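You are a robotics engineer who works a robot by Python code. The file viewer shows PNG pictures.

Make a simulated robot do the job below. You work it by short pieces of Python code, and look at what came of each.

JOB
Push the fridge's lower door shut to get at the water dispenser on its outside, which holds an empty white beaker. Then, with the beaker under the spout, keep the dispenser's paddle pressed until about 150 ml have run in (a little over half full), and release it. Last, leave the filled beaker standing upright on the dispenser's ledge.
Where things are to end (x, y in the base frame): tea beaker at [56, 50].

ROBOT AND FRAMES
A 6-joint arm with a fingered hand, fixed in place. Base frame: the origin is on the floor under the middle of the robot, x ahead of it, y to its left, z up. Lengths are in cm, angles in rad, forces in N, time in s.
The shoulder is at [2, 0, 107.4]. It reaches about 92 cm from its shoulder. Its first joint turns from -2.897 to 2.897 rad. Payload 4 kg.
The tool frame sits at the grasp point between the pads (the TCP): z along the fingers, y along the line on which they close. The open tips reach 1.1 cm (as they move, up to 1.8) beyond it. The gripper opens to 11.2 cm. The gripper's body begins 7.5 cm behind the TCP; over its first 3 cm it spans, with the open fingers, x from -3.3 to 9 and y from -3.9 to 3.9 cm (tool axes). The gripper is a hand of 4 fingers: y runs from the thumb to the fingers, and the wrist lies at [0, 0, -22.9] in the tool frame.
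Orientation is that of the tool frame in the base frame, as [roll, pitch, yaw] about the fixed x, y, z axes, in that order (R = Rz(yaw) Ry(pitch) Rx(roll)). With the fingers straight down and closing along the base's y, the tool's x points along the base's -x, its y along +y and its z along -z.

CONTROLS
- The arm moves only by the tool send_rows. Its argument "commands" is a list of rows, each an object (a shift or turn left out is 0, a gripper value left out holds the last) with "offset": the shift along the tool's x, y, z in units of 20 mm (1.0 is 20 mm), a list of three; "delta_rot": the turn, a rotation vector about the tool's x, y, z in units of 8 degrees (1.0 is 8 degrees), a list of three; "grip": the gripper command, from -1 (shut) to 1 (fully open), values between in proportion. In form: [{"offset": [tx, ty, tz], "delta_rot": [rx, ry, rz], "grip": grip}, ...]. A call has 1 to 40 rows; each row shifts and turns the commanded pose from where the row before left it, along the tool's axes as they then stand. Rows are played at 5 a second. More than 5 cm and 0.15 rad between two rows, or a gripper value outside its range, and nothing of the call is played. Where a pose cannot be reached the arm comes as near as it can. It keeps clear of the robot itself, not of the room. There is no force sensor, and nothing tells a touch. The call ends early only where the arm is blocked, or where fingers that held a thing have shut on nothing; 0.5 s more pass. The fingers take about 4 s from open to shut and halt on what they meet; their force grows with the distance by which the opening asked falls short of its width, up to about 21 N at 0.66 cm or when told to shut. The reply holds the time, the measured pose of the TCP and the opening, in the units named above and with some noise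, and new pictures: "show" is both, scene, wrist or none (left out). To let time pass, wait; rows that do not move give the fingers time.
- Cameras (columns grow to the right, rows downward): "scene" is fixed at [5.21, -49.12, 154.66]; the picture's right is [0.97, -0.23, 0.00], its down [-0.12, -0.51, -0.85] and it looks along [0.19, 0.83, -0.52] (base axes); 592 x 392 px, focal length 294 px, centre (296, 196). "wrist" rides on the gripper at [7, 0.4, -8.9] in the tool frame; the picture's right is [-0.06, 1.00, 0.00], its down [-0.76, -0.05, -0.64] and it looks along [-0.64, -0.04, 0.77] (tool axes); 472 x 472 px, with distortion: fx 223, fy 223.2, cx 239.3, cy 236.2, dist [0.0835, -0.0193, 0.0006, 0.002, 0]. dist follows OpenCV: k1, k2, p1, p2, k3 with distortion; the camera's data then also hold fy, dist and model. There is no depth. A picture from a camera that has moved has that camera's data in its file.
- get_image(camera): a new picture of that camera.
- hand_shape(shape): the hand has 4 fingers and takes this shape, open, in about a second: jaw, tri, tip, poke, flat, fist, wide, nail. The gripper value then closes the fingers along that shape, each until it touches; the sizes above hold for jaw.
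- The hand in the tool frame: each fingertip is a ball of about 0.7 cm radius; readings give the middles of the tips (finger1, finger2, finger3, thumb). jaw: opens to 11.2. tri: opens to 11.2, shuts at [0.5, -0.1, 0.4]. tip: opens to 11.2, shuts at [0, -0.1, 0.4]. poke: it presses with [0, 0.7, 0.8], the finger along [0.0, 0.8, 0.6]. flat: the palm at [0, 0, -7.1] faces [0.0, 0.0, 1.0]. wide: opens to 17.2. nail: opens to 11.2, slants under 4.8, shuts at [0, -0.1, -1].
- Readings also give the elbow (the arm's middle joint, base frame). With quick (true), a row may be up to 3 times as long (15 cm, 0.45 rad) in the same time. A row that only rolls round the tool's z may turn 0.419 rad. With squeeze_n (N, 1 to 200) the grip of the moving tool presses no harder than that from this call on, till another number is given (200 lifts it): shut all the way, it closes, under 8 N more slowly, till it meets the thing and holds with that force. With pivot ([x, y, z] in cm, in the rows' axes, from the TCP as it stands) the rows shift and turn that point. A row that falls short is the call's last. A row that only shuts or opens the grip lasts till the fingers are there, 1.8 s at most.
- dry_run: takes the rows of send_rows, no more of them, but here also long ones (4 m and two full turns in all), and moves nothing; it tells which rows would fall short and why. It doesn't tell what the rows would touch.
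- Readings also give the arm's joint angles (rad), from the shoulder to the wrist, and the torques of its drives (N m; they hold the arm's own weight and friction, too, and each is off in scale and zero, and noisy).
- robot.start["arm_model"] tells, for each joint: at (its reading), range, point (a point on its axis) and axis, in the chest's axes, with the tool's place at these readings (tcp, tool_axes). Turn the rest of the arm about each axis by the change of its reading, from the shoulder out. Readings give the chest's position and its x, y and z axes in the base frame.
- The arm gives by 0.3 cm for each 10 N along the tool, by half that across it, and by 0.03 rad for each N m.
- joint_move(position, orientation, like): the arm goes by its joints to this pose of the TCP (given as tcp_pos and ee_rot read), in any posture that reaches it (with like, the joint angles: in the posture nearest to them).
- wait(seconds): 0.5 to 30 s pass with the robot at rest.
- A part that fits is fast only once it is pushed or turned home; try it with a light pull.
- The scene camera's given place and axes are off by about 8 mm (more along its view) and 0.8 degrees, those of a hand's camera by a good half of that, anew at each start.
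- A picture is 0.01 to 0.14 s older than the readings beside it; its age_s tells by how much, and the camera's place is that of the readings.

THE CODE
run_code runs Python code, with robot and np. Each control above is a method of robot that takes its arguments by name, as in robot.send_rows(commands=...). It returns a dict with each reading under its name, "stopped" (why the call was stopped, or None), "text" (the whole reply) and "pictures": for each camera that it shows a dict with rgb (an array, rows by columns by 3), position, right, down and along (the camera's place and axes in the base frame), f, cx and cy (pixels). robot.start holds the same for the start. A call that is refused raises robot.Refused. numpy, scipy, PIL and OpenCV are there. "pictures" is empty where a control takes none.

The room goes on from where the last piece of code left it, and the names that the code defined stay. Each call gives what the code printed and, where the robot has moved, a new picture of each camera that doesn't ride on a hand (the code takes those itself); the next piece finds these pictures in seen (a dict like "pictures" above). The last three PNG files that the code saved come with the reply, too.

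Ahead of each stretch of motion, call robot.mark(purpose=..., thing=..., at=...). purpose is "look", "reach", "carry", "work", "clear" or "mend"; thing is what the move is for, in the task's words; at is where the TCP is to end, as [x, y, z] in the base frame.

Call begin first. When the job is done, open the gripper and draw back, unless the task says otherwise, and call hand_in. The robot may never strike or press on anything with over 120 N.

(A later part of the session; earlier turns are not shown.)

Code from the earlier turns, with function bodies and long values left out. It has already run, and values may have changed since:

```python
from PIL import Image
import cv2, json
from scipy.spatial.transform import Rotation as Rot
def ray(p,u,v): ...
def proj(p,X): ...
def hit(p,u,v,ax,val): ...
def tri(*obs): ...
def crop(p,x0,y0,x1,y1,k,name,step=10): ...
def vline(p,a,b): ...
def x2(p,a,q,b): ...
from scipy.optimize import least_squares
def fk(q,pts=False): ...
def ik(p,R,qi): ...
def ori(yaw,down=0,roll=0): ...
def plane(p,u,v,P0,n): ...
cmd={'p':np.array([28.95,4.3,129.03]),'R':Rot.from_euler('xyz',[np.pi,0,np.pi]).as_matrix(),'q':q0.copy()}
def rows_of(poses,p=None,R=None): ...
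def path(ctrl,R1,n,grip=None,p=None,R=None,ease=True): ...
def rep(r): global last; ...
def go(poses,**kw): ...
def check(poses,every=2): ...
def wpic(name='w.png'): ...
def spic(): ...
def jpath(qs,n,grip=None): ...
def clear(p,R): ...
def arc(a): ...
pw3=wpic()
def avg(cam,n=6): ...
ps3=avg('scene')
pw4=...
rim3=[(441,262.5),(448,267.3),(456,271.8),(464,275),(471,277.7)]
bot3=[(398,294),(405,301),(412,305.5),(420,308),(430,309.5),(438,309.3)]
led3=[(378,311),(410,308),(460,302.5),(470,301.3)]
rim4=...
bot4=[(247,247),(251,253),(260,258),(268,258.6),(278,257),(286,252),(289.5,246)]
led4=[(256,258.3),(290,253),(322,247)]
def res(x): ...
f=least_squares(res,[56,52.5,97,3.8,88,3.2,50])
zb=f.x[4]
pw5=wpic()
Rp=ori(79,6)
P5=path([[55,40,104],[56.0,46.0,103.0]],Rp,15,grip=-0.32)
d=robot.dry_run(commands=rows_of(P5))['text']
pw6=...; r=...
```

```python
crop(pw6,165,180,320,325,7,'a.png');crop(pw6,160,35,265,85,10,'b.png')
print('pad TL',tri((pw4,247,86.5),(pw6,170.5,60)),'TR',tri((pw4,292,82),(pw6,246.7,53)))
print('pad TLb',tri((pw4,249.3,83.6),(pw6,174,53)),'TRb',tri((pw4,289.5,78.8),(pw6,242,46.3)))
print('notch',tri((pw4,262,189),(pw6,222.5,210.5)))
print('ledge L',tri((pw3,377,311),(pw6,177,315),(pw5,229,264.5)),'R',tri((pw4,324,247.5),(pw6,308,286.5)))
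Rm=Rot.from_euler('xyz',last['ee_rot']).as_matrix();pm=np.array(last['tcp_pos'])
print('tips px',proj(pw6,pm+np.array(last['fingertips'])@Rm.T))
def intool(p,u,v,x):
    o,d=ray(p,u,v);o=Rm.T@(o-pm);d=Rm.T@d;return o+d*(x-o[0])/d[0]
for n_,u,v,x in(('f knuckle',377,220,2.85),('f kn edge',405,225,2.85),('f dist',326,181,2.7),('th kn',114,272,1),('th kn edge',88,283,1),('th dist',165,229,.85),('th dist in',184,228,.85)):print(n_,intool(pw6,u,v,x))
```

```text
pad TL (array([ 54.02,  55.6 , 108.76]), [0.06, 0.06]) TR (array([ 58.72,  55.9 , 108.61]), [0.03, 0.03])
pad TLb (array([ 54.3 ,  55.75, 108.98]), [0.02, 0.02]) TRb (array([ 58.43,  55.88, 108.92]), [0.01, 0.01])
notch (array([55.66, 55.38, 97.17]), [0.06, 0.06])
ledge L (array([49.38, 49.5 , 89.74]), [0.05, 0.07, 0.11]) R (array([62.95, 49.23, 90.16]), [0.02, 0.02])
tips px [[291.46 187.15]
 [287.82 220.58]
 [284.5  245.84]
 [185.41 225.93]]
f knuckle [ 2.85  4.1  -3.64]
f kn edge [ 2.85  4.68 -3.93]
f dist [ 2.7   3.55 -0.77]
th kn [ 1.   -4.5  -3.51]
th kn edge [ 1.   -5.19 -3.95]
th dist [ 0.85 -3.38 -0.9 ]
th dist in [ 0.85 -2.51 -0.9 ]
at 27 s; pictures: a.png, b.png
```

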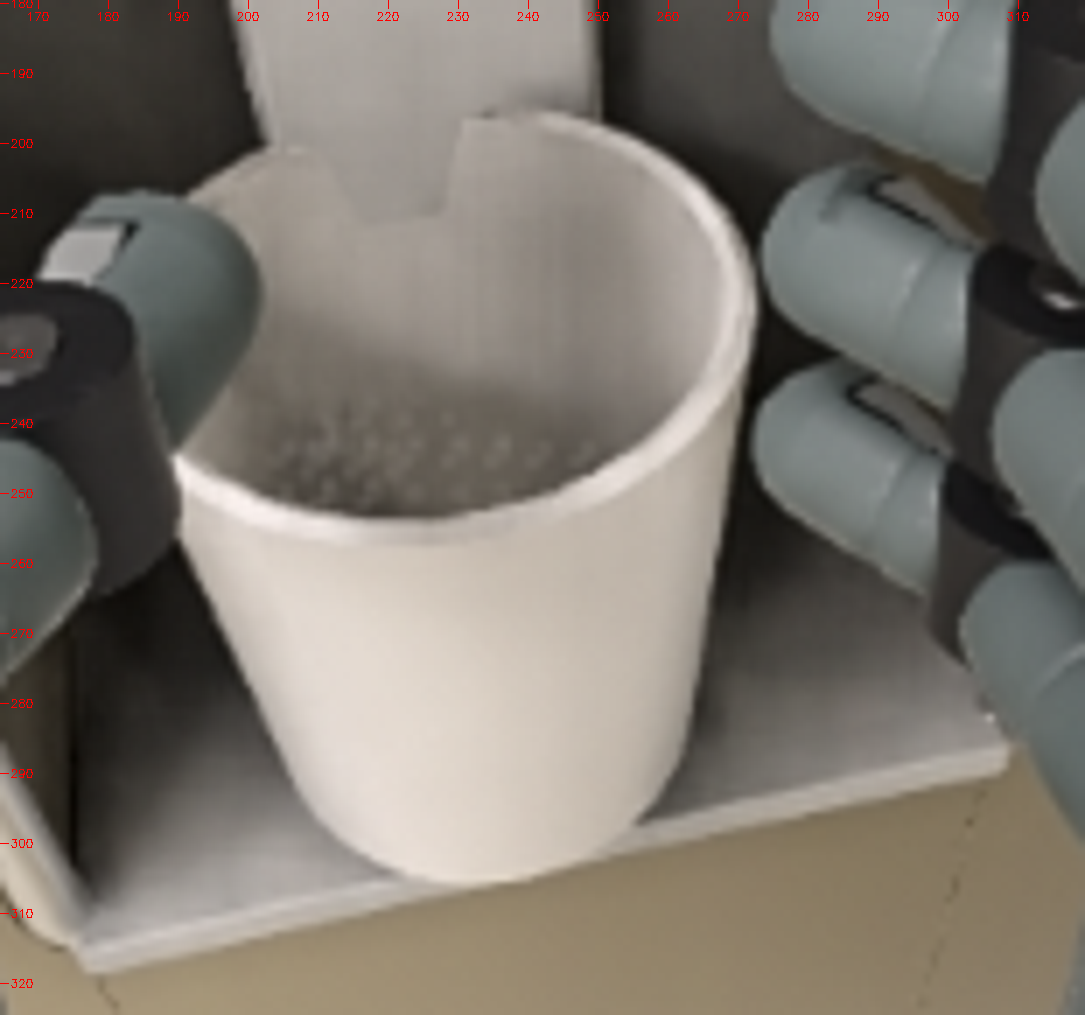

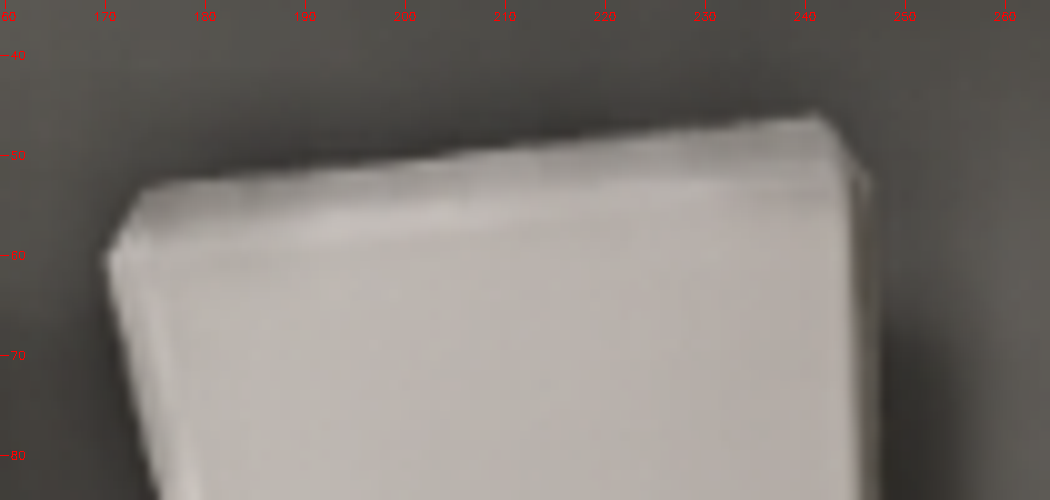

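```python
rim6=[(191,247),(200,252.3),(210,254.7),(222,255.3),(235,253.8),(248,249.7),(258,243.6),(266,235),(270,224),(268.5,212.5),(262.5,204),(254,198.7),(245,196.3),(197,203.7)]
bot6=[(209,293),(214,299),(221,303.6),(232,305.7),(243,304.2),(253,299.5),(260,292)]
led6=[(179,314.3),(200,309.5),(270,294.3),(306,286.6)]
def res(x):
    xc,yc,zr,rr,zb,rb,yl=x;o=[]
    for p,A,B,C in((pw3,rim3,bot3,led3),(pw4,rim4,bot4,led4),(pw6,rim6,bot6,led6)):
        o+=[np.linalg.norm(hit(p,*u,2,zr)[:2]-[xc,yc])-rr for u in A]
        o+=[np.linalg.norm(hit(p,*u,2,zb+.2)[:2]-[xc,yc])-rb for u in B]
        o+=[hit(p,*u,2,zb)[1]-yl for u in C]
    return o
f=least_squares(res,f.x);print(f.x,np.std(f.fun))
print('wall back L',x2(pw6,(62,5),pw4,(197,40)),'R',x2(pw6,(315,20),pw4,(342,20)))
print('spout',hit(pw4,281,32,0,56.3))
P6=path([[57.3,48.5,102.2],[57.7,53.0,102.0]],Rp,9)
robot.mark(purpose='reach',thing="dispenser's paddle",at=P6[-1][0].tolist())
go(P6);pw7=avg('wrist',6);crop(pw7,0,0,472,400,3,'a.png',20)
```

```text
[55.6  51.92 98.77  3.72 90.06  3.18 49.36] 0.09036871292791822
wall back L (array([ 49.79,  54.57, 111.07]), array([ 49.79,  54.57, 112.45])) R (array([ 63.79,  57.76, 109.48]), array([ 63.79,  57.76, 112.52]))
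spout [ 56.3   52.77 112.48]
stopped None
time 29.0
tcp_pos [57.62, 53.06, 102.07]
ee_rot [-3.113, -1.461, 1.35]
opening 3.78
fingertips [[1.89, 2.5, 0.42], [-0.02, 2.49, 0.43], [-1.84, 2.45, 0.48], [0.05, -2.85, 0.33]]
joint angles [-0.428, 1.164, 0.0, 1.136, -1.016, -0.309, 0.969]
joint torques [-0.52, -25.79, 0.15, -4.66, -1.04, -0.83, -0.04]
err [-0.08  0.06  0.07] [-0.0, -0.005, 0.003]
at 30 s; pictures: scene, a.png
```

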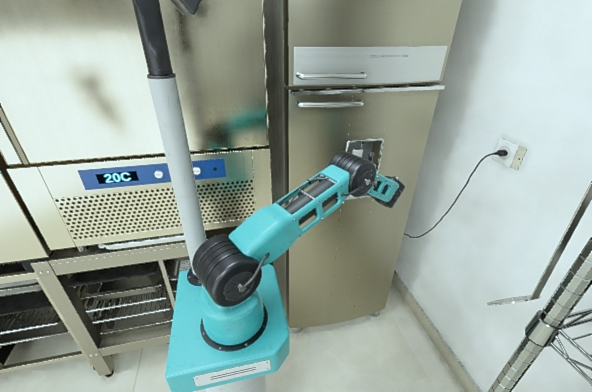

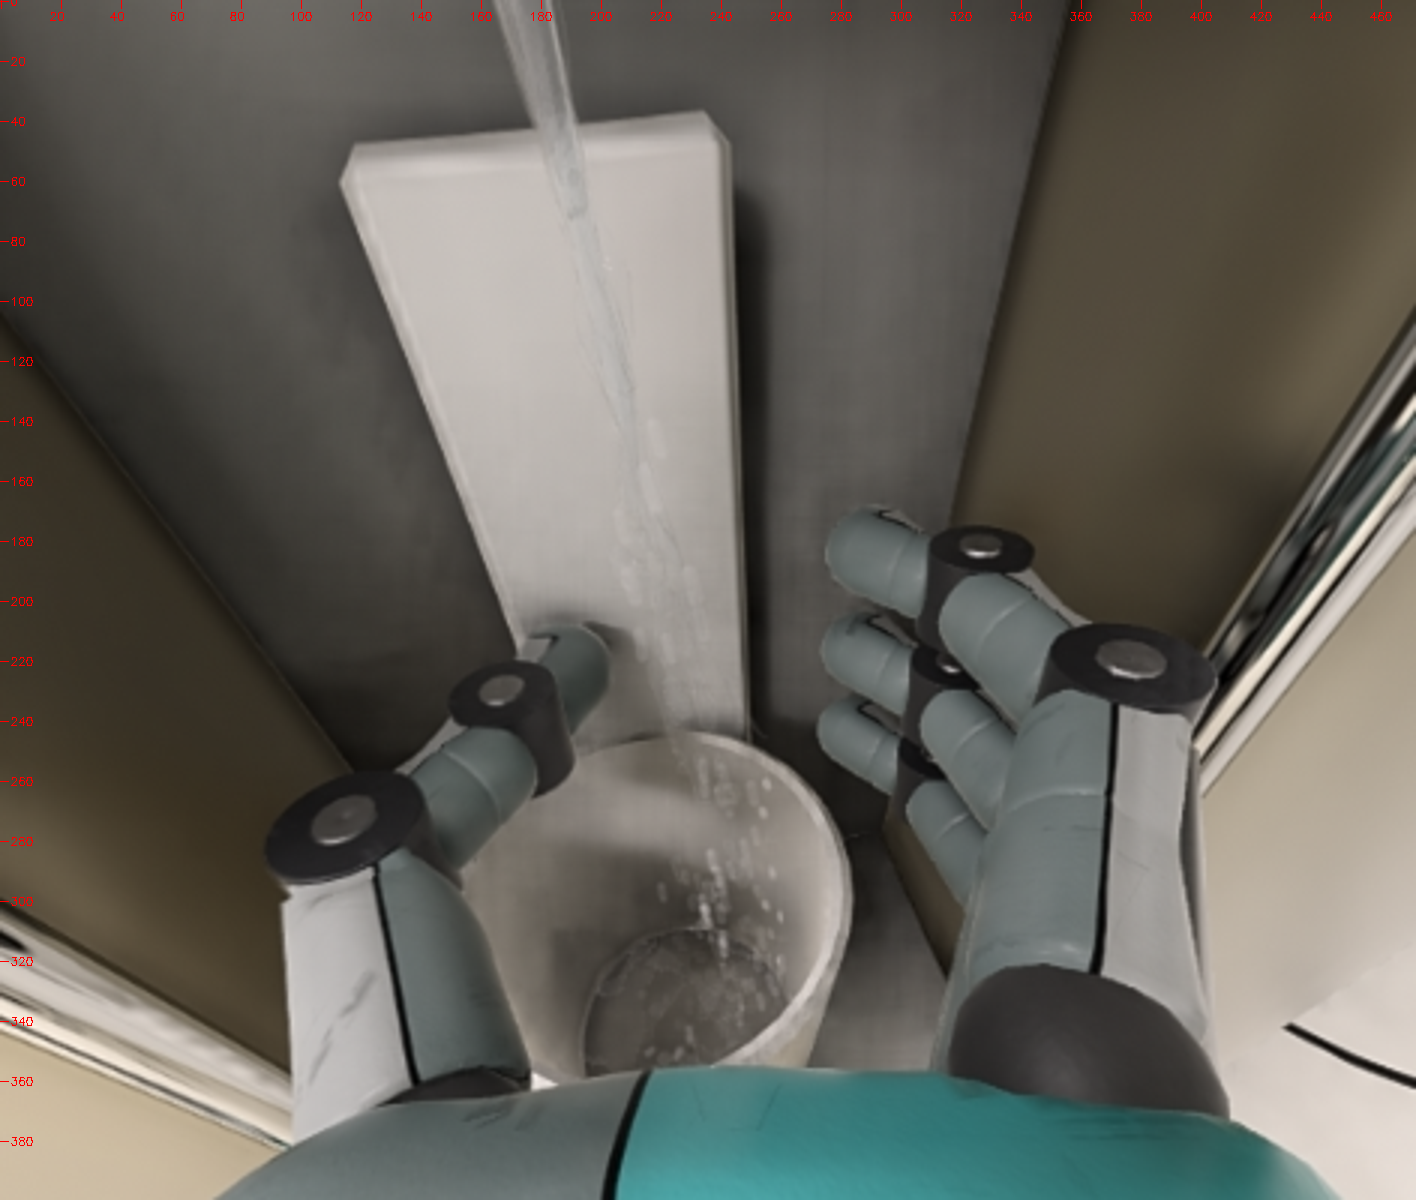

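```python
frames=[];why='error'
robot.mark(purpose='work',thing="dispenser's paddle",at=cmd['p'].tolist())
try:
    rim7=np.array([(580,764),(620,746),(680,736),(730,742),(770,762),(810,805),(835,860),(840,910),(830,965),(805,1015),(765,1055),(540,1080)])/3-.33
    o7=pw7['position'];D7=np.array([ray(pw7,*u)[1] for u in rim7])
    cb=least_squares(lambda x:np.linalg.norm((o7+D7*((x[2]-o7[2])/D7[:,2:3]))[:,:2]-x[:2],axis=1)-3.65,[55.7,51.95,98.4]).x
    ds=np.arange(1.2,8.5,.05);az=np.radians(np.linspace(25,155,36));rin=lambda d:3.5-.62*d/8.25
    G=np.array([np.stack([cb[0]+dx+rin(ds)[:,None]*np.cos(az),cb[1]+rin(ds)[:,None]*np.sin(az),cb[2]-ds[:,None]+0*az],-1) for dx in(-.15,0,.15)])
    def vol(d):
        h=8.25-d;a=2.95;b=a+.075*h;return np.pi*h/3*(a*a+a*b+b*b)
    def fproj(p,X):
        X=X-p['position'];z=X@p['along'];x=X@p['right']/z;y=X@p['down']/z;r2=x*x+y*y;k=1+.0835*r2-.0193*r2*r2
        return (p['f']*(x*k+.0012*x*y+.002*(r2+2*x*x))+p['cx']),(p['fy']*(y*k+.0006*(r2+2*y*y)+.004*x*y)+p['cy'])
    U,V=[a.reshape(-1,len(az)).astype(np.float32) for a in fproj(pw7,G)]
    def level(p):
        g=np.log(p['rgb'].astype(np.float32).mean(2)+20)
        E=cv2.GaussianBlur(np.abs(cv2.GaussianBlur(g,(0,0),.7)-cv2.GaussianBlur(g,(0,0),1.8)),(0,0),1.)
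        A=np.sort(cv2.remap(E,U,V,cv2.INTER_LINEAR),1)[:,5:24].mean(1).reshape(3,-1).max(0)
        th=A.min()+.6*(A.max()-A.min())
        for i in range(2,len(ds)-1):
            if A[i]>th and A[i]>=A[max(0,i-6):i+7].max():return ds[i]
        return ds[A.argmax()]
    def shot(t):
        p=robot.get_image(camera='wrist')['pictures']['wrist'];d=level(p);frames.append([t,d,vol(d),p]);return vol(d)
    if min(shot(0),shot(0))>135: why='full at first look'
    else:
        M=[]
        for it in range(30):
            t=robot.wait(seconds=.5)['time']
            if it==0:
                frames[0][0]=t-.75;frames[1][0]=t-.62;M.append((t-.7,min(frames[0][2],frames[1][2])))
                if t>35.5: why='late';break
            M.append((t+.22,np.median([shot(t+.13*k-.04) for k in(1,2,3)])));now=t+.5
            m=np.array(M);k=m[-3:];rate=np.median(k[:,1]/(k[:,0]-28.7));sl=(k[-1,1]-k[0,1])/(k[-1,0]-k[0,0])
            if now>33.4 and(rate<3 or sl<.4*rate): why='unsure';break
            rem=(150-m[-1,1])/max(rate,3)-(now-m[-1,0])-.45
            if rem<1.2:
                if rem>.35: robot.wait(seconds=max(.5,rem-.1))
                why='target';break
        else: why='loops'
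finally:
    Ppress=cmd['p'].copy()
    robot.mark(purpose='clear',thing="dispenser's paddle",at=(Ppress+[0,-1.8,0]).tolist())
    go([(Ppress+[0,-1.1,0],Rp,None),(Ppress+[0,-1.8,0],Rp,None)])
print(why,cb)
for f_ in frames:print(np.round(f_[:3],2))
pw8=avg('wrist',4);crop(pw8,140,190,320,370,6,'a.png')
sel=frames[::max(1,len(frames)//8)][:7]+[frames[-1]]
T=[]
for t,d,v,p in sel:
    a=cv2.resize(p['rgb'][230:370,150:300],None,fx=3,fy=3,interpolation=cv2.INTER_CUBIC);i=len(ds)+np.abs(ds-d).argmin()
    for u_,v_ in list(zip(U[i],V[i]))[::7]:cv2.circle(a,(int((u_-149.5)*3),int((v_-229.5)*3)),2,(255,0,0),-1)
    cv2.putText(a,'%.1f s %.0f ml'%(t,v),(5,20),0,.6,(255,255,0),2);T.append(a)
T+=[T[0]*0]*(8-len(T));Image.fromarray(np.vstack([np.hstack(T[:4]),np.hstack(T[4:])])).save('b.png')
```

```text
stopped None
time 34.0
tcp_pos [57.7, 51.23, 102.03]
ee_rot [-3.115, -1.462, 1.352]
opening 3.78
fingertips [[1.89, 2.5, 0.42], [-0.02, 2.49, 0.43], [-1.84, 2.45, 0.48], [-0.01, -2.79, 0.31]]
joint angles [-0.4, 1.147, 0.0, 1.189, -1.047, -0.312, 0.927]
joint torques [-0.36, -24.92, 0.27, -4.87, -1.13, -0.55, -0.02]
err [0.   0.03 0.03] [-0.0, -0.004, 0.003]
unsure [55.87 51.88 98.47]
[29.65  8.15  2.74]
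[29.78  7.3  26.61]
[30.49  7.3  26.61]
[30.62  7.35 25.17]
[30.75  7.1  32.37]
[31.29  6.95 36.73]
[31.42  7.   35.27]
[31.55  7.15 30.92]
[32.19  7.05 33.82]
[32.32  6.75 42.59]
[32.45  6.75 42.59]
[33.09  6.75 42.59]
[33.22  6.75 42.59]
[33.35  6.7  44.07]
at 34 s; pictures: scene, a.png, b.png
```

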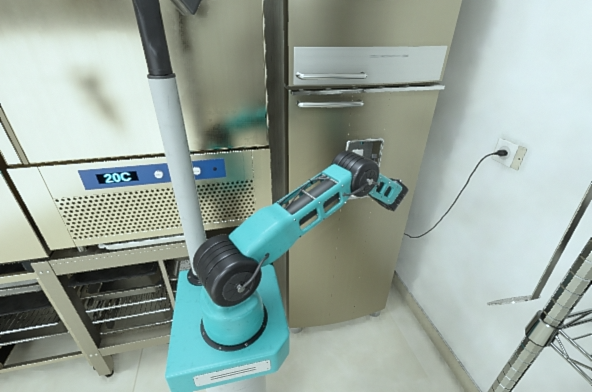

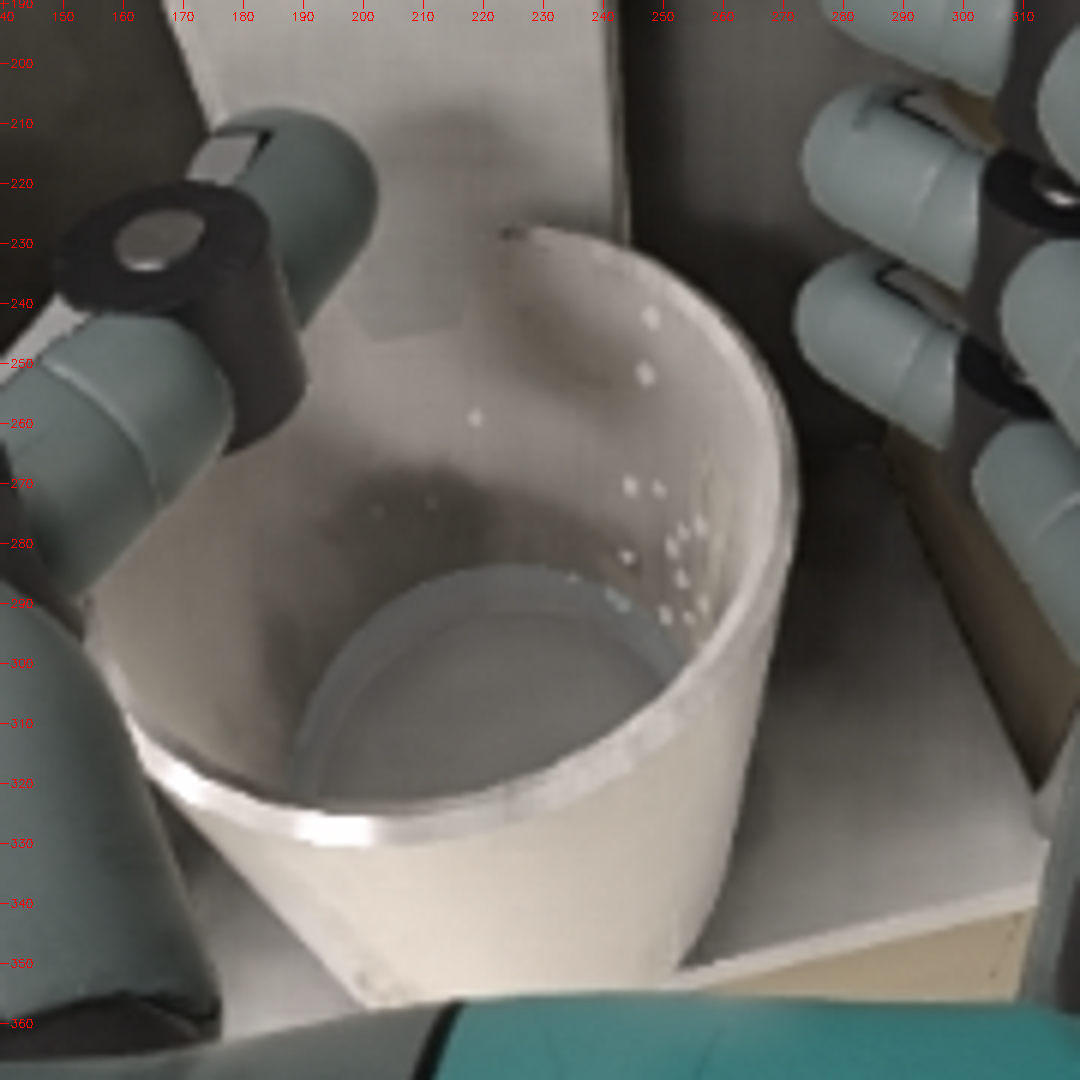

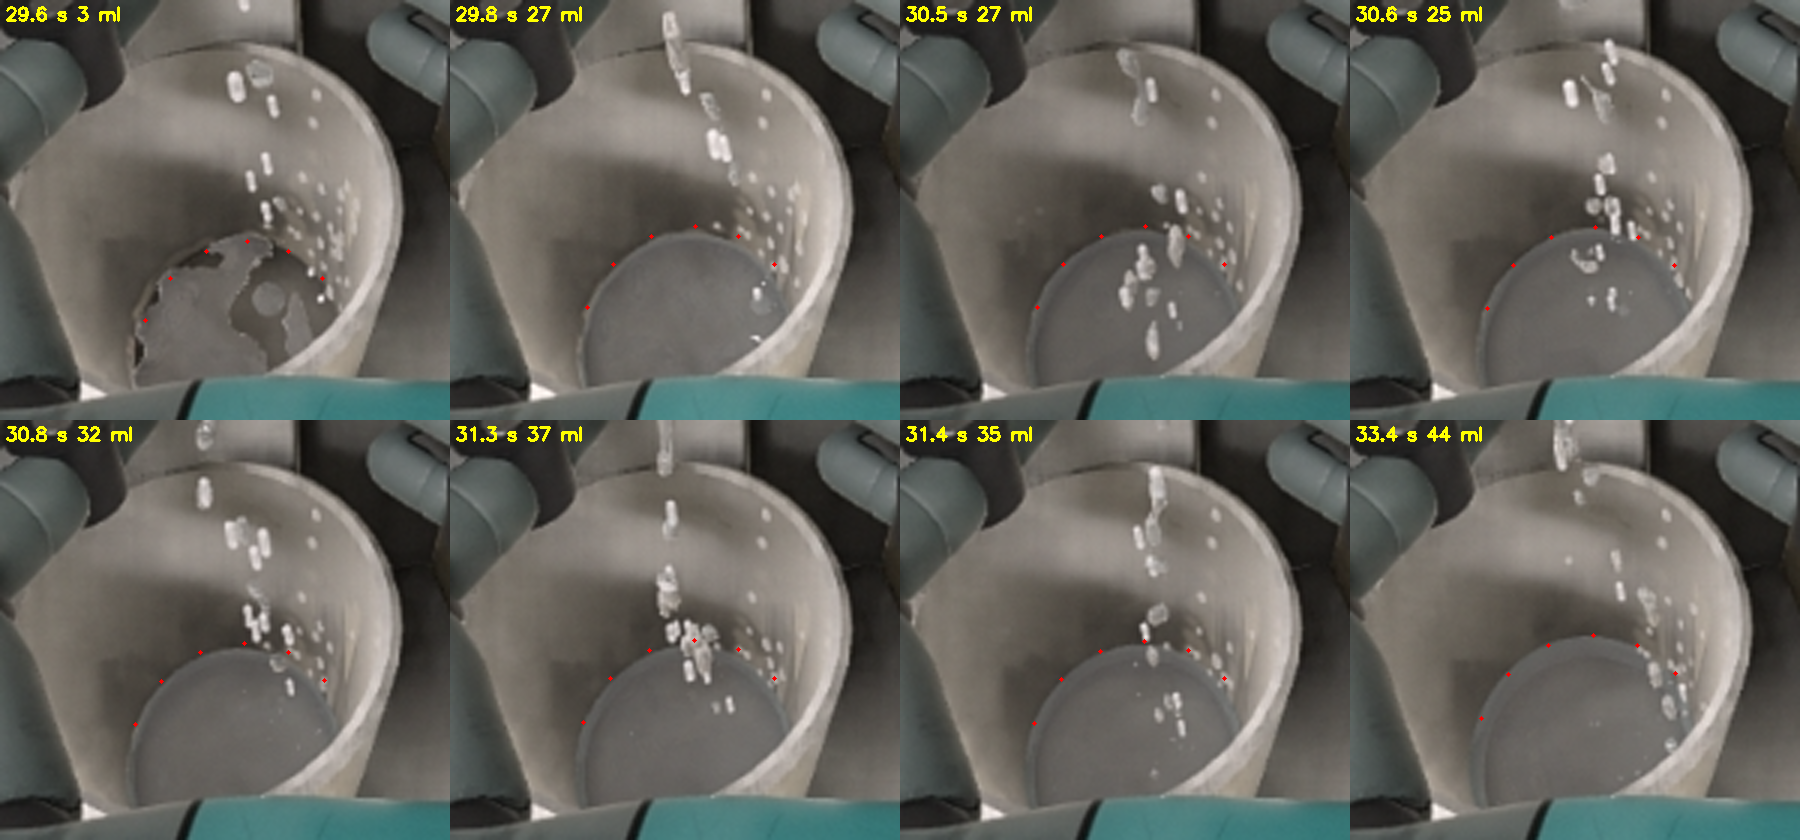

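```python
c8=lambda L:[(x/6+139.58,y/6+189.58) for x,y in L]
rim8=c8([(105,670),(140,738),(185,785),(250,817),(340,831),(430,825),(520,806),(600,770),(670,715),(730,640),(770,560),(787,480),(778,410),(745,340),(690,280),(630,250),(560,233)])
wat8=c8([(285,785),(294,735),(315,680),(360,620),(420,580),(500,563),(560,570),(620,595),(665,635),(683,665)])
flo8=c8([(320,790),(328,740),(355,685),(410,638),(490,613),(560,617),(620,643),(660,685)])
led8=c8([(680,972),(850,930),(1030,886)])
def adj(p,w,t):
    B=np.c_[p['right'],p['down'],p['along']];q=dict(p);B2=B@Rot.from_rotvec(w).as_matrix()
    q['right'],q['down'],q['along']=B2.T;q['position']=p['position']+B@t;return q
pts_=[[(pw4,(247,86.5)),(pw6,(170.5,60)),(pw7,(113,60.5))],[(pw4,(292,82)),(pw6,(246.7,53)),(pw7,(243.3,48.5))],[(pw4,(249.3,83.6)),(pw6,(174,53)),(pw7,(118.3,48))],[(pw4,(289.5,78.8)),(pw6,(242,46.3)),(pw7,(234.5,36.7))],[(pw3,(377,311)),(pw6,(177,315)),(pw5,(229,264.5))],[(pw4,(324,247.5)),(pw6,(308,286.5))]]
def res(x):
    xc,yc,zr,rr,zb,rb,yl=x[:7];w=x[7:10];t=x[10:13];o=[]
    for p,A,B,C in((pw3,rim3,bot3,led3),(pw4,rim4,bot4,led4),(pw6,rim6,bot6,led6),(pw8,rim8,[],led8)):
        p=adj(p,w,t)
        o+=[np.linalg.norm(hit(p,*u,2,zr)[:2]-[xc,yc])-rr for u in A]
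        o+=[np.linalg.norm(hit(p,*u,2,zb+.2)[:2]-[xc,yc])-rb for u in B]
        o+=[hit(p,*u,2,zb)[1]-yl for u in C]
    for ob in pts_:
        ob=[(adj(p,w,t),*u) for p,u in ob];X=tri(*ob)[0]
        for b in ob:
            o_,d_=ray(*b);o+=list(np.cross(X-o_,d_))
    return np.r_[np.array(o)/.08,w/.006,t/.3]
f2=least_squares(res,np.r_[f.x,np.zeros(6)],diff_step=None);X=f2.x;print(X[:7],np.round(X[7:],4).tolist(),np.std(f2.fun))
p8=adj(pw8,X[7:10],X[10:])
for n_,L in(('water',wat8),('floor',flo8)):
    g=least_squares(lambda y:[np.linalg.norm(hit(p8,*u,2,y[0])[:2]-X[:2])-y[1] for u in L],[92,3]);print(n_,g.x,np.round(g.fun,2))
for ob in pts_:print(tri(*[(adj(p,X[7:10],X[10:]),*u) for p,u in ob]))
T=[]
for p in (frames[1][3],frames[-1][3],pw8):
    a=p['rgb'].astype(np.float32);c=cv2.GaussianBlur((a[...,2]-a[...,0])/(a.mean(2)+10),(0,0),.8)[220:370,150:300]
    T.append(cv2.resize(np.clip(200+c*900,0,255).astype(np.uint8),None,fx=3,fy=3))
Image.fromarray(np.hstack(T)).save('a.png');crop(frames[-2][3],0,0,472,400,2,'b.png',20)
s_=robot.get_image(camera='wrist');print(s_['taken'],s_['text'])
```

```text
[55.77 51.26 98.88  3.66 90.19  3.16 48.69] [-0.0054, 0.007, -0.0017, 0.0533, 0.2142, -0.4471] 0.648933213013166
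water [92.41  2.83] [ 0.06  0.02  0.02  0.05  0.04 -0.03 -0.06 -0.05 -0.02 -0.03]
floor [91.42  2.62] [ 0.01  0.06  0.11  0.05 -0.06 -0.09 -0.05 -0.04]
(array([ 54.13,  55.26, 108.75]), [0.05, 0.09, 0.05])
(array([ 58.74,  55.13, 108.7 ]), [0.0, 0.05, 0.05])
(array([ 54.41,  55.41, 108.99]), [0.04, 0.08, 0.06])
(array([ 58.43,  55.03, 109.03]), [0.03, 0.04, 0.06])
(array([49.55, 48.8 , 89.95]), [0.04, 0.08, 0.09])
(array([63.15, 48.66, 90.14]), [0.01, 0.01])
 taken
at 34 s; pictures: a.png, b.png
```

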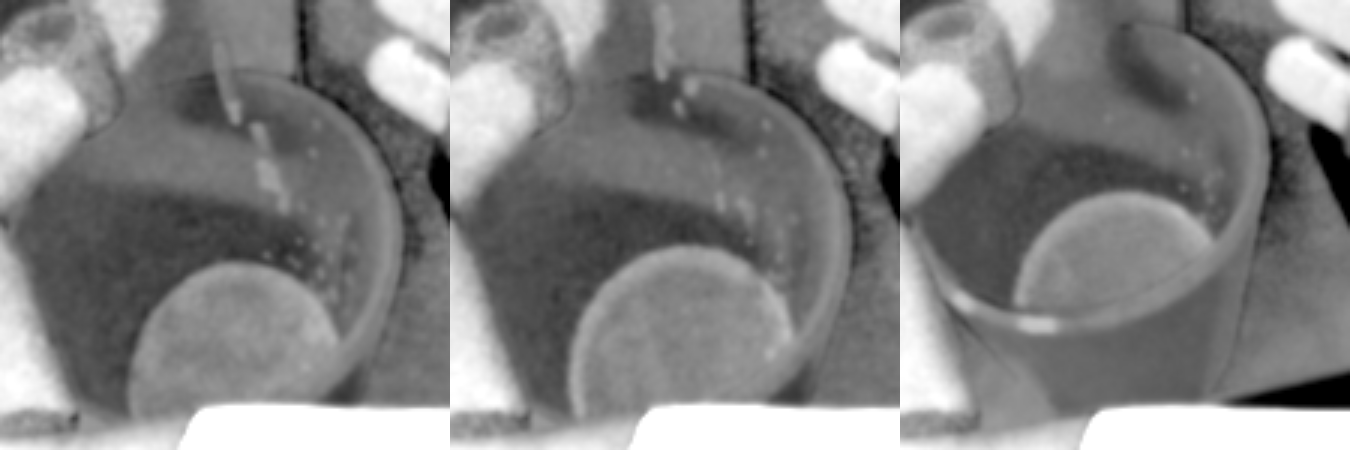

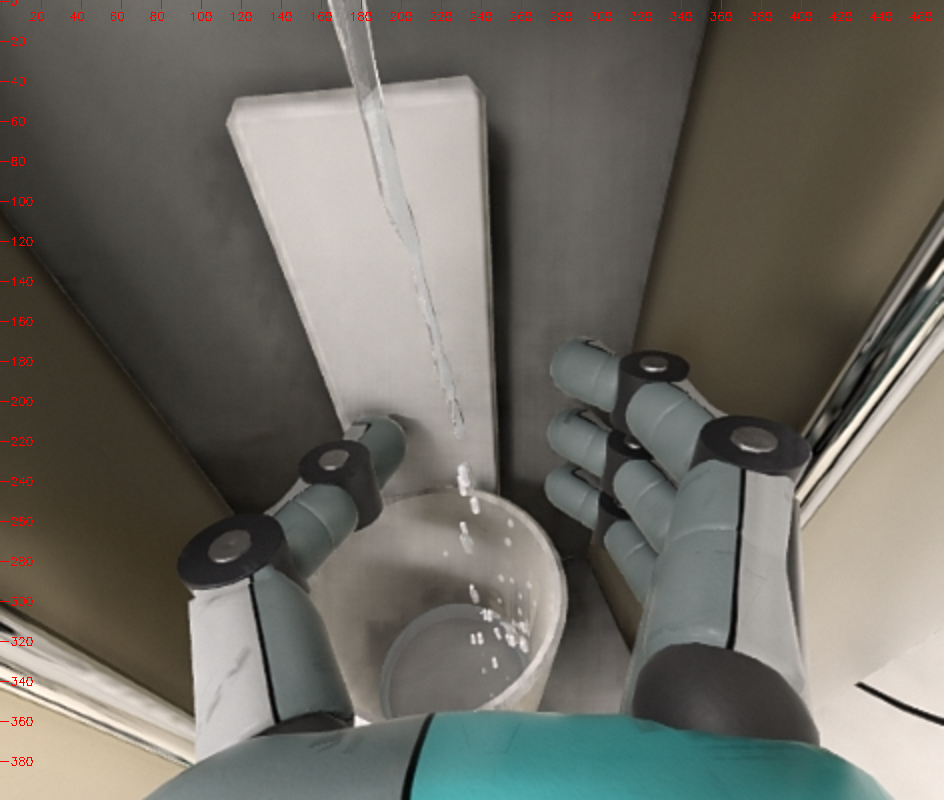

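```python
from scipy.ndimage import map_coordinates,gaussian_filter1d
def chroma(p):
    a=p['rgb'].astype(np.float32);return cv2.GaussianBlur((a[...,2]-a[...,0])/(a.mean(2)+10),(0,0),.7)
def edge(p,c,angs,r0=20,r1=55):
    C=chroma(p);rs=np.arange(r0,r1,.2);o=[]
    for a in np.radians(angs):
        u=c[0]+rs*np.cos(a);v=c[1]-rs*np.sin(a);g=gaussian_filter1d(map_coordinates(C,[v,u],order=1),4,order=1);i=g.argmin();o.append((u[i],v[i]))
    return o
def fixp(p,ref):
    q=adj(ref,X[7:10],X[10:]);q['rgb']=p['rgb'];return q
pm_=dict(pw7)
for k in('position','right','down','along'):pm_[k]=np.mean([f_[3][k] for f_ in frames],0)
for i in (1,2,3,5,7,8,10,11,13):
    p=fixp(frames[i][3],pm_);L=edge(p,(228,340),np.arange(30,196,5),22,46)
    g=least_squares(lambda y:[np.linalg.norm(hit(p,*u,2,y[0])[:2]-[y[2],X[1]])-y[1] for u in L],[92,3,55.8],loss='soft_l1',f_scale=.05);print(round(frames[i][0],1),g.x,np.median(np.abs(g.fun)).round(3))
L=edge(p8,(223,316),np.arange(35,181,5),22,42)
g=least_squares(lambda y:[np.linalg.norm(hit(p8,*u,2,y[0])[:2]-[y[2],X[1]])-y[1] for u in L],[92,3,55.8],loss='soft_l1',f_scale=.05);print('now',g.x)
p=fixp(pw7,pm_);g=least_squares(lambda y:[np.linalg.norm(hit(p,*u,2,X[2])[:2]-y[:2])-y[2] for u in rim7],[55.8,51.3,3.6]);print('rim7',g.x)
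zs=np.arange(90.3,98.2,.05);az=np.radians(np.linspace(30,160,40));rz=lambda z:2.82+(z-90.9)*.085
G=np.stack([X[0]+rz(zs)[:,None]*np.cos(az),X[1]+rz(zs)[:,None]*np.sin(az),zs[:,None]+0*az],-1)
def volz(z):
    a,b=rz(90.9),rz(z);return np.pi*(z-90.9)/3*(a*a+a*b+b*b)
def level2(p,full=False):
    u,v=fproj(adj(p,X[7:10],X[10:]),G);A=cv2.remap(chroma(p),u.astype(np.float32),v.astype(np.float32),cv2.INTER_LINEAR)
    s=-np.median(gaussian_filter1d(A,3,axis=0,order=1),1);i=s.argmax()
    return s if full else (zs[i],s[i]*1000)
for f_ in frames:print(round(f_[0],1),np.round(level2(f_[3]),2))
print(level2(pw8));print((level2(frames[-1][3],True)[::4]*1000).round(1))
print([(z,round(volz(z))) for z in(92.3,95,95.5,96,96.5,98.88)])
```

```text
29.8 [91.22  2.86 55.86] 0.023
30.5 [91.27  2.91 55.83] 0.014
30.6 [91.35  2.91 55.87] 0.019
31.3 [91.76  2.85 55.87] 0.027
31.6 [91.67  2.91 55.87] 0.018
32.2 [91.58  3.02 55.88] 0.024
32.5 [92.04  2.89 55.88] 0.015
33.1 [92.01  2.97 55.86] 0.022
33.4 [92.05  2.97 55.87] 0.014
now [92.35  2.85 55.76]
rim7 [55.96 51.17  3.55]
29.6 [90.9   3.59]
29.8 [91.3  8. ]
30.5 [91.35  8.27]
30.6 [91.4   7.66]
30.8 [91.45  7.47]
31.3 [91.55  6.97]
31.4 [91.6   6.79]
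31.6 [91.7   7.33]
32.2 [91.8   8.28]
32.3 [91.9   8.28]
32.5 [92.    7.34]
33.1 [92.    8.13]
33.2 [92.05  7.75]
33.4 [92.15  8.45]
(np.float64(92.19999999999989), np.float32(9.06854))
[-0.  -0.5 -1.5 -2.1 -2.1 -1.4 -0.5  1.   5.3  8.4  6.8  2.9  0.7  0.1
  0.  -0.3 -0.2 -0.4 -0.9 -1.  -0.8 -0.8 -0.5 -0.3 -0.3 -0.1 -0.3 -0.4
 -0.2 -0.   0.1  0.2  0.4  0.3  0.3  0.4  0.4  0.   0.1 -0. ]
[(92.3, 36), (95, 116), (95.5, 132), (96, 148), (96.5, 165), (98.88, 251)]
at 34 s; pictures: none, as the robot has not moved
```

```python
F2=[];why='error';Vt=volz(95.92);Pp=Ppress+[0,.08,0]
robot.mark(purpose='work',thing="dispenser's paddle",at=Pp.tolist())
try:
    t0=go([(Pp+[0,-1.0,0],Rp,None),(Pp+[0,-.35,0],Rp,None),(Pp,Rp,None)])['time']
    for it in range(32):
        t=robot.wait(seconds=.5)['time']
        for k in range(3):
            p=robot.get_image(camera='wrist')['pictures']['wrist'];z,s_=level2(p);F2.append([t+.03+.1*k,z,volz(z),s_,p])
        now=t+.35;A=np.array([f_[:4] for f_ in F2]);g=A[A[:,3]>3]
        if np.median(A[-3:,2])>Vt: why='level';break
        if it<1: continue
        if len(g)<4: why='no edge';break
        g=g[-18:];dt=g[:,0,None]-g[:,0];rate=np.median(((g[:,2,None]-g[:,2])/np.where(dt==0,1,dt))[dt>.5])
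        Vn=np.median(g[-6:,2]+rate*(now-g[-6:,0]))
        if it>3 and rate<2: why='no rise';break
        rem=(Vt-Vn)/max(rate,2)-.4
        if rem<1.0:
            if rem>.3: robot.wait(seconds=max(.5,rem-.1))
            why='target';break
    else: why='loops'
finally:
    robot.mark(purpose='clear',thing="dispenser's paddle",at=(Ppress+[0,-2.5,0]).tolist())
    go([(Ppress+[0,-1.3,0],Rp,None),(Ppress+[0,-2.5,0],Rp,None)])
print(why,rate)
for f_ in F2[1::3]:print(np.round(f_[:4],2))
pw9=avg('wrist',4);print(level2(pw9),volz(level2(pw9)[0]));crop(pw9,140,190,320,370,6,'a.png');crop(F2[-1][4],0,0,472,400,2,'b.png',20)
```

```text
stopped None
time 35.0
tcp_pos [57.56, 52.95, 102.23]
ee_rot [-3.113, -1.463, 1.35]
opening 3.72
fingertips [[1.89, 2.5, 0.42], [-0.02, 2.49, 0.43], [-1.84, 2.45, 0.48], [0.0, -2.65, 0.27]]
joint angles [-0.429, 1.162, 0.0, 1.136, -1.014, -0.309, 0.97]
joint torques [-0.9, -26.14, 0.0, -4.85, -1.14, -0.81, -0.06]
err [-0.14 -0.13  0.23] [-0.0, -0.003, 0.003]
stopped None
time 46.8
tcp_pos [57.58, 50.44, 102.22]
ee_rot [-3.112, -1.462, 1.348]
opening 3.83
fingertips [[1.89, 2.5, 0.42], [-0.02, 2.49, 0.43], [-1.84, 2.45, 0.48], [0.0, -2.65, 0.27]]
joint angles [-0.387, 1.138, 0.0, 1.21, -1.061, -0.311, 0.911]
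joint torques [0.24, -24.66, 0.09, -4.77, -1.19, -0.53, -0.01]
err [-0.12 -0.06  0.22] [-0.001, -0.004, 0.003]
target 8.773073381612539
[35.73 92.75 48.84  8.23]
[36.63 92.9  53.04  7.42]
[37.43 93.2  61.54  8.92]
[38.33 93.35 65.84  7.02]
[39.23 93.4  67.28  5.5 ]
[40.03 93.95 83.42  8.24]
[40.93 94.35 95.47  7.43]
[ 41.73  94.65 104.68   7.28]
[ 42.63  95.   115.61   7.78]
[ 43.53  95.05 117.19   7.93]
[ 44.33  95.35 126.75   7.79]
[ 45.23  95.55 133.22   7.57]
(np.float64(95.94999999999968), np.float32(9.545958)) 146.34397108642798
at 47 s; pictures: scene, a.png, b.png
```

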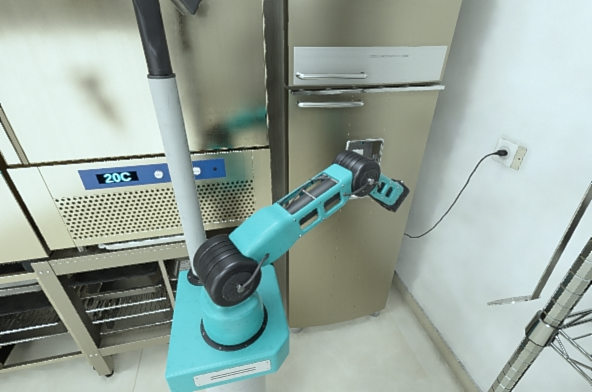

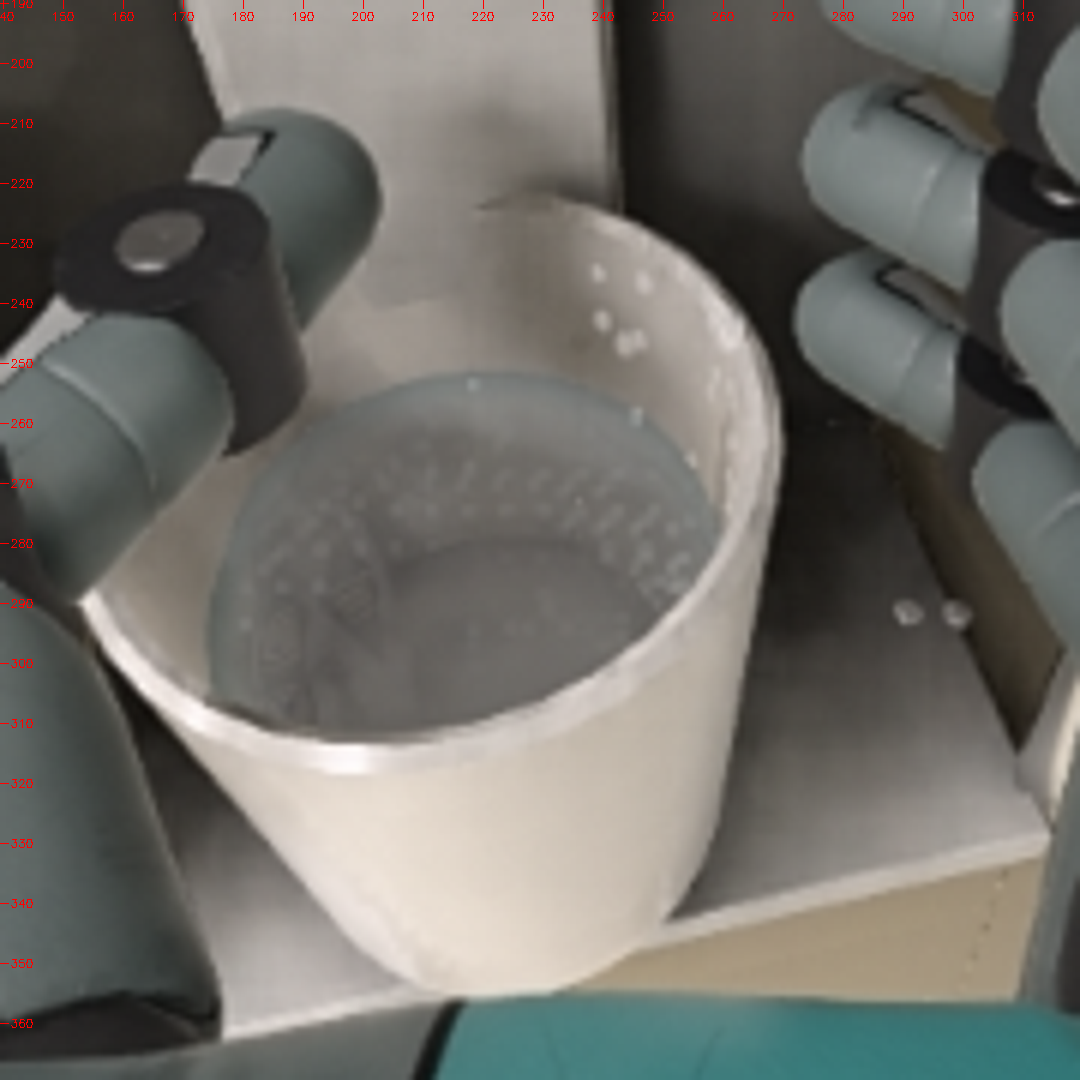

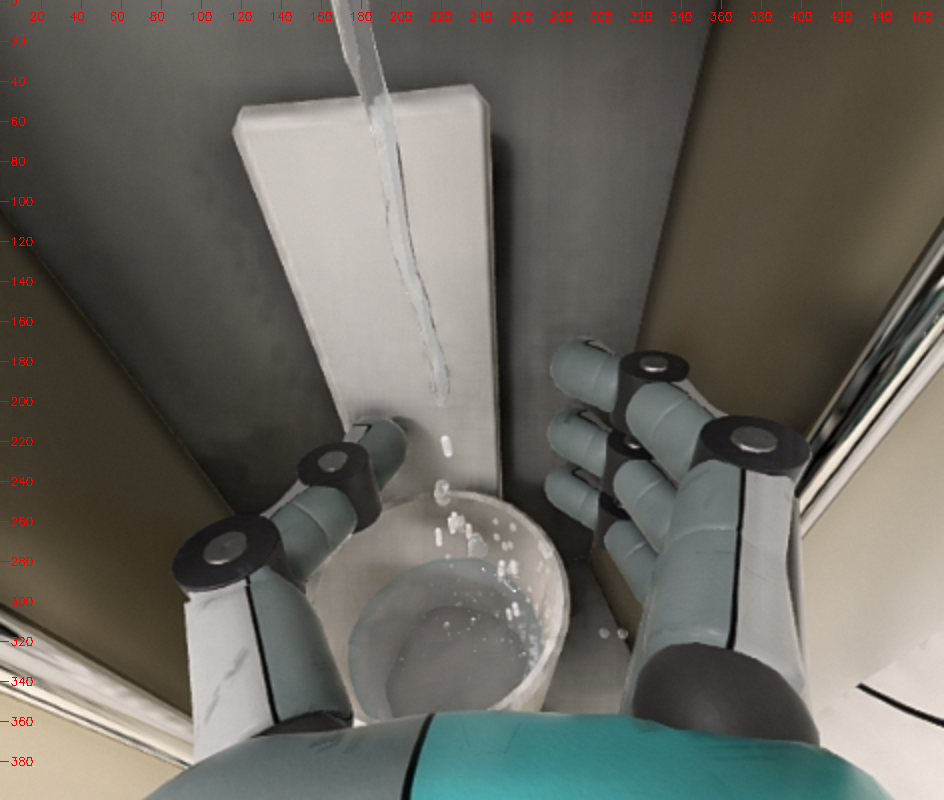

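```python
p9=adj(pw9,X[7:10],X[10:]);L=edge(p9,(218,290),np.r_[25:125:5,150:196:5],30,50)
g=least_squares(lambda y:[np.linalg.norm(hit(p9,*u,2,y[0])[:2]-[y[2],X[1]])-y[1] for u in L],[96,3.2,55.8],loss='soft_l1',f_scale=.05);z,b=g.x[:2];print(g.x,np.pi*(z-90.87)/3*(2.85**2+2.85*b+b*b))
P7=path([[57.0,42,102.2],[53,35,105]],ori(77,6),14)
P7=[(p,R,(1.0 if p[1]<45 else None)) for p,R,_ in P7]
d=robot.dry_run(commands=rows_of(P7))['text'];print(d)
if d.startswith('every'):
    robot.mark(purpose='clear',thing="water dispenser",at=P7[-1][0].tolist())
    go(P7);pwA=wpic();psA=avg('scene');crop(psA,270,30,460,345,3,'a.png',20)
    a=np.abs(psA['rgb'].astype(int)-ps3['rgb']).mean(2);print('door foot change',a[290:335,292:390].max())
```

```text
[96.08  3.13 55.84] 146.15559088212922
every row is in reach
fingertips at the last pose, as now bent (base frame): [[55.5, 35.0, 107.0], [55.5, 34.9, 105.1], [55.4, 34.6, 103.2], [50.4, 35.9, 105.1]]
stopped None
time 50.1
tcp_pos [52.94, 35.04, 105.24]
ee_rot [-3.131, -1.464, 1.335]
opening 11.17
fingertips [[1.92, 6.27, 0.46], [0.02, 6.32, 0.47], [-1.99, 6.29, 0.45], [-0.03, -6.33, 0.29]]
joint angles [-0.113, 0.923, 0.0, 1.773, -1.323, -0.257, 0.497]
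joint torques [-0.15, -21.31, -0.08, -2.73, -1.6, -0.31, -0.09]
err [-0.06  0.04  0.24] [0.002, -0.002, 0.001]
door foot change 9.0
at 50 s; pictures: scene, w.png, a.png
```

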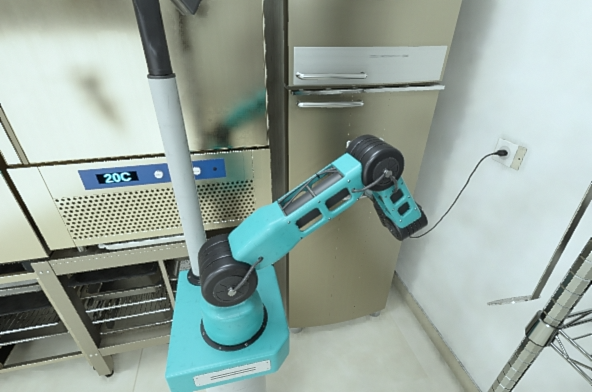

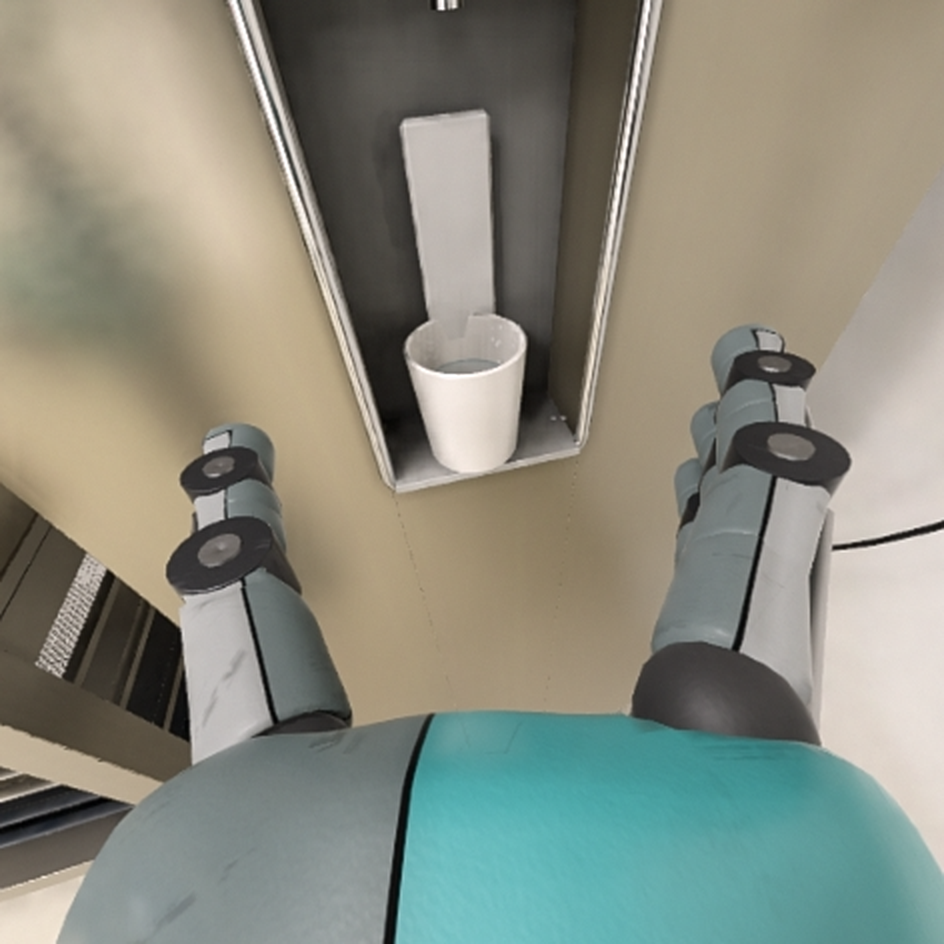

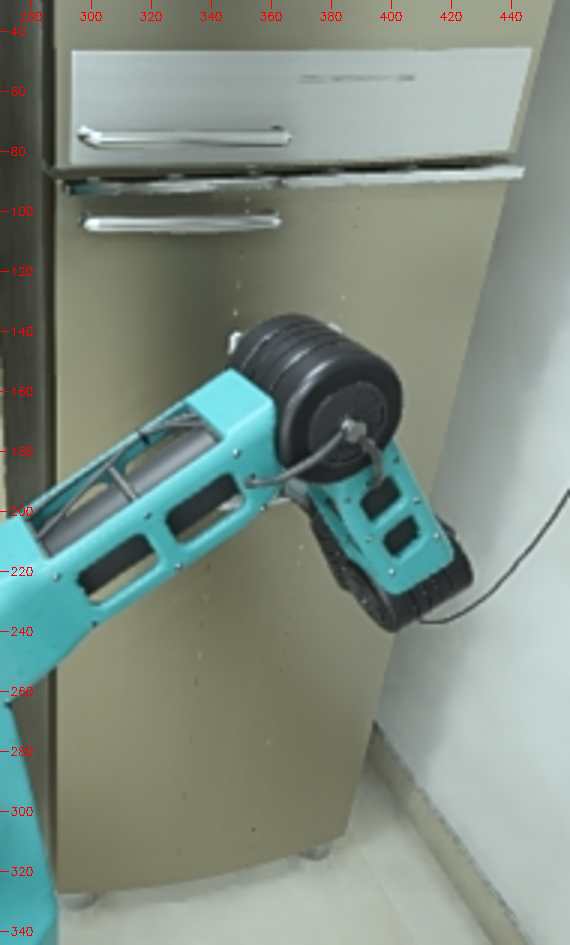

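Request:
hand_in()

```text
Handed in.
```

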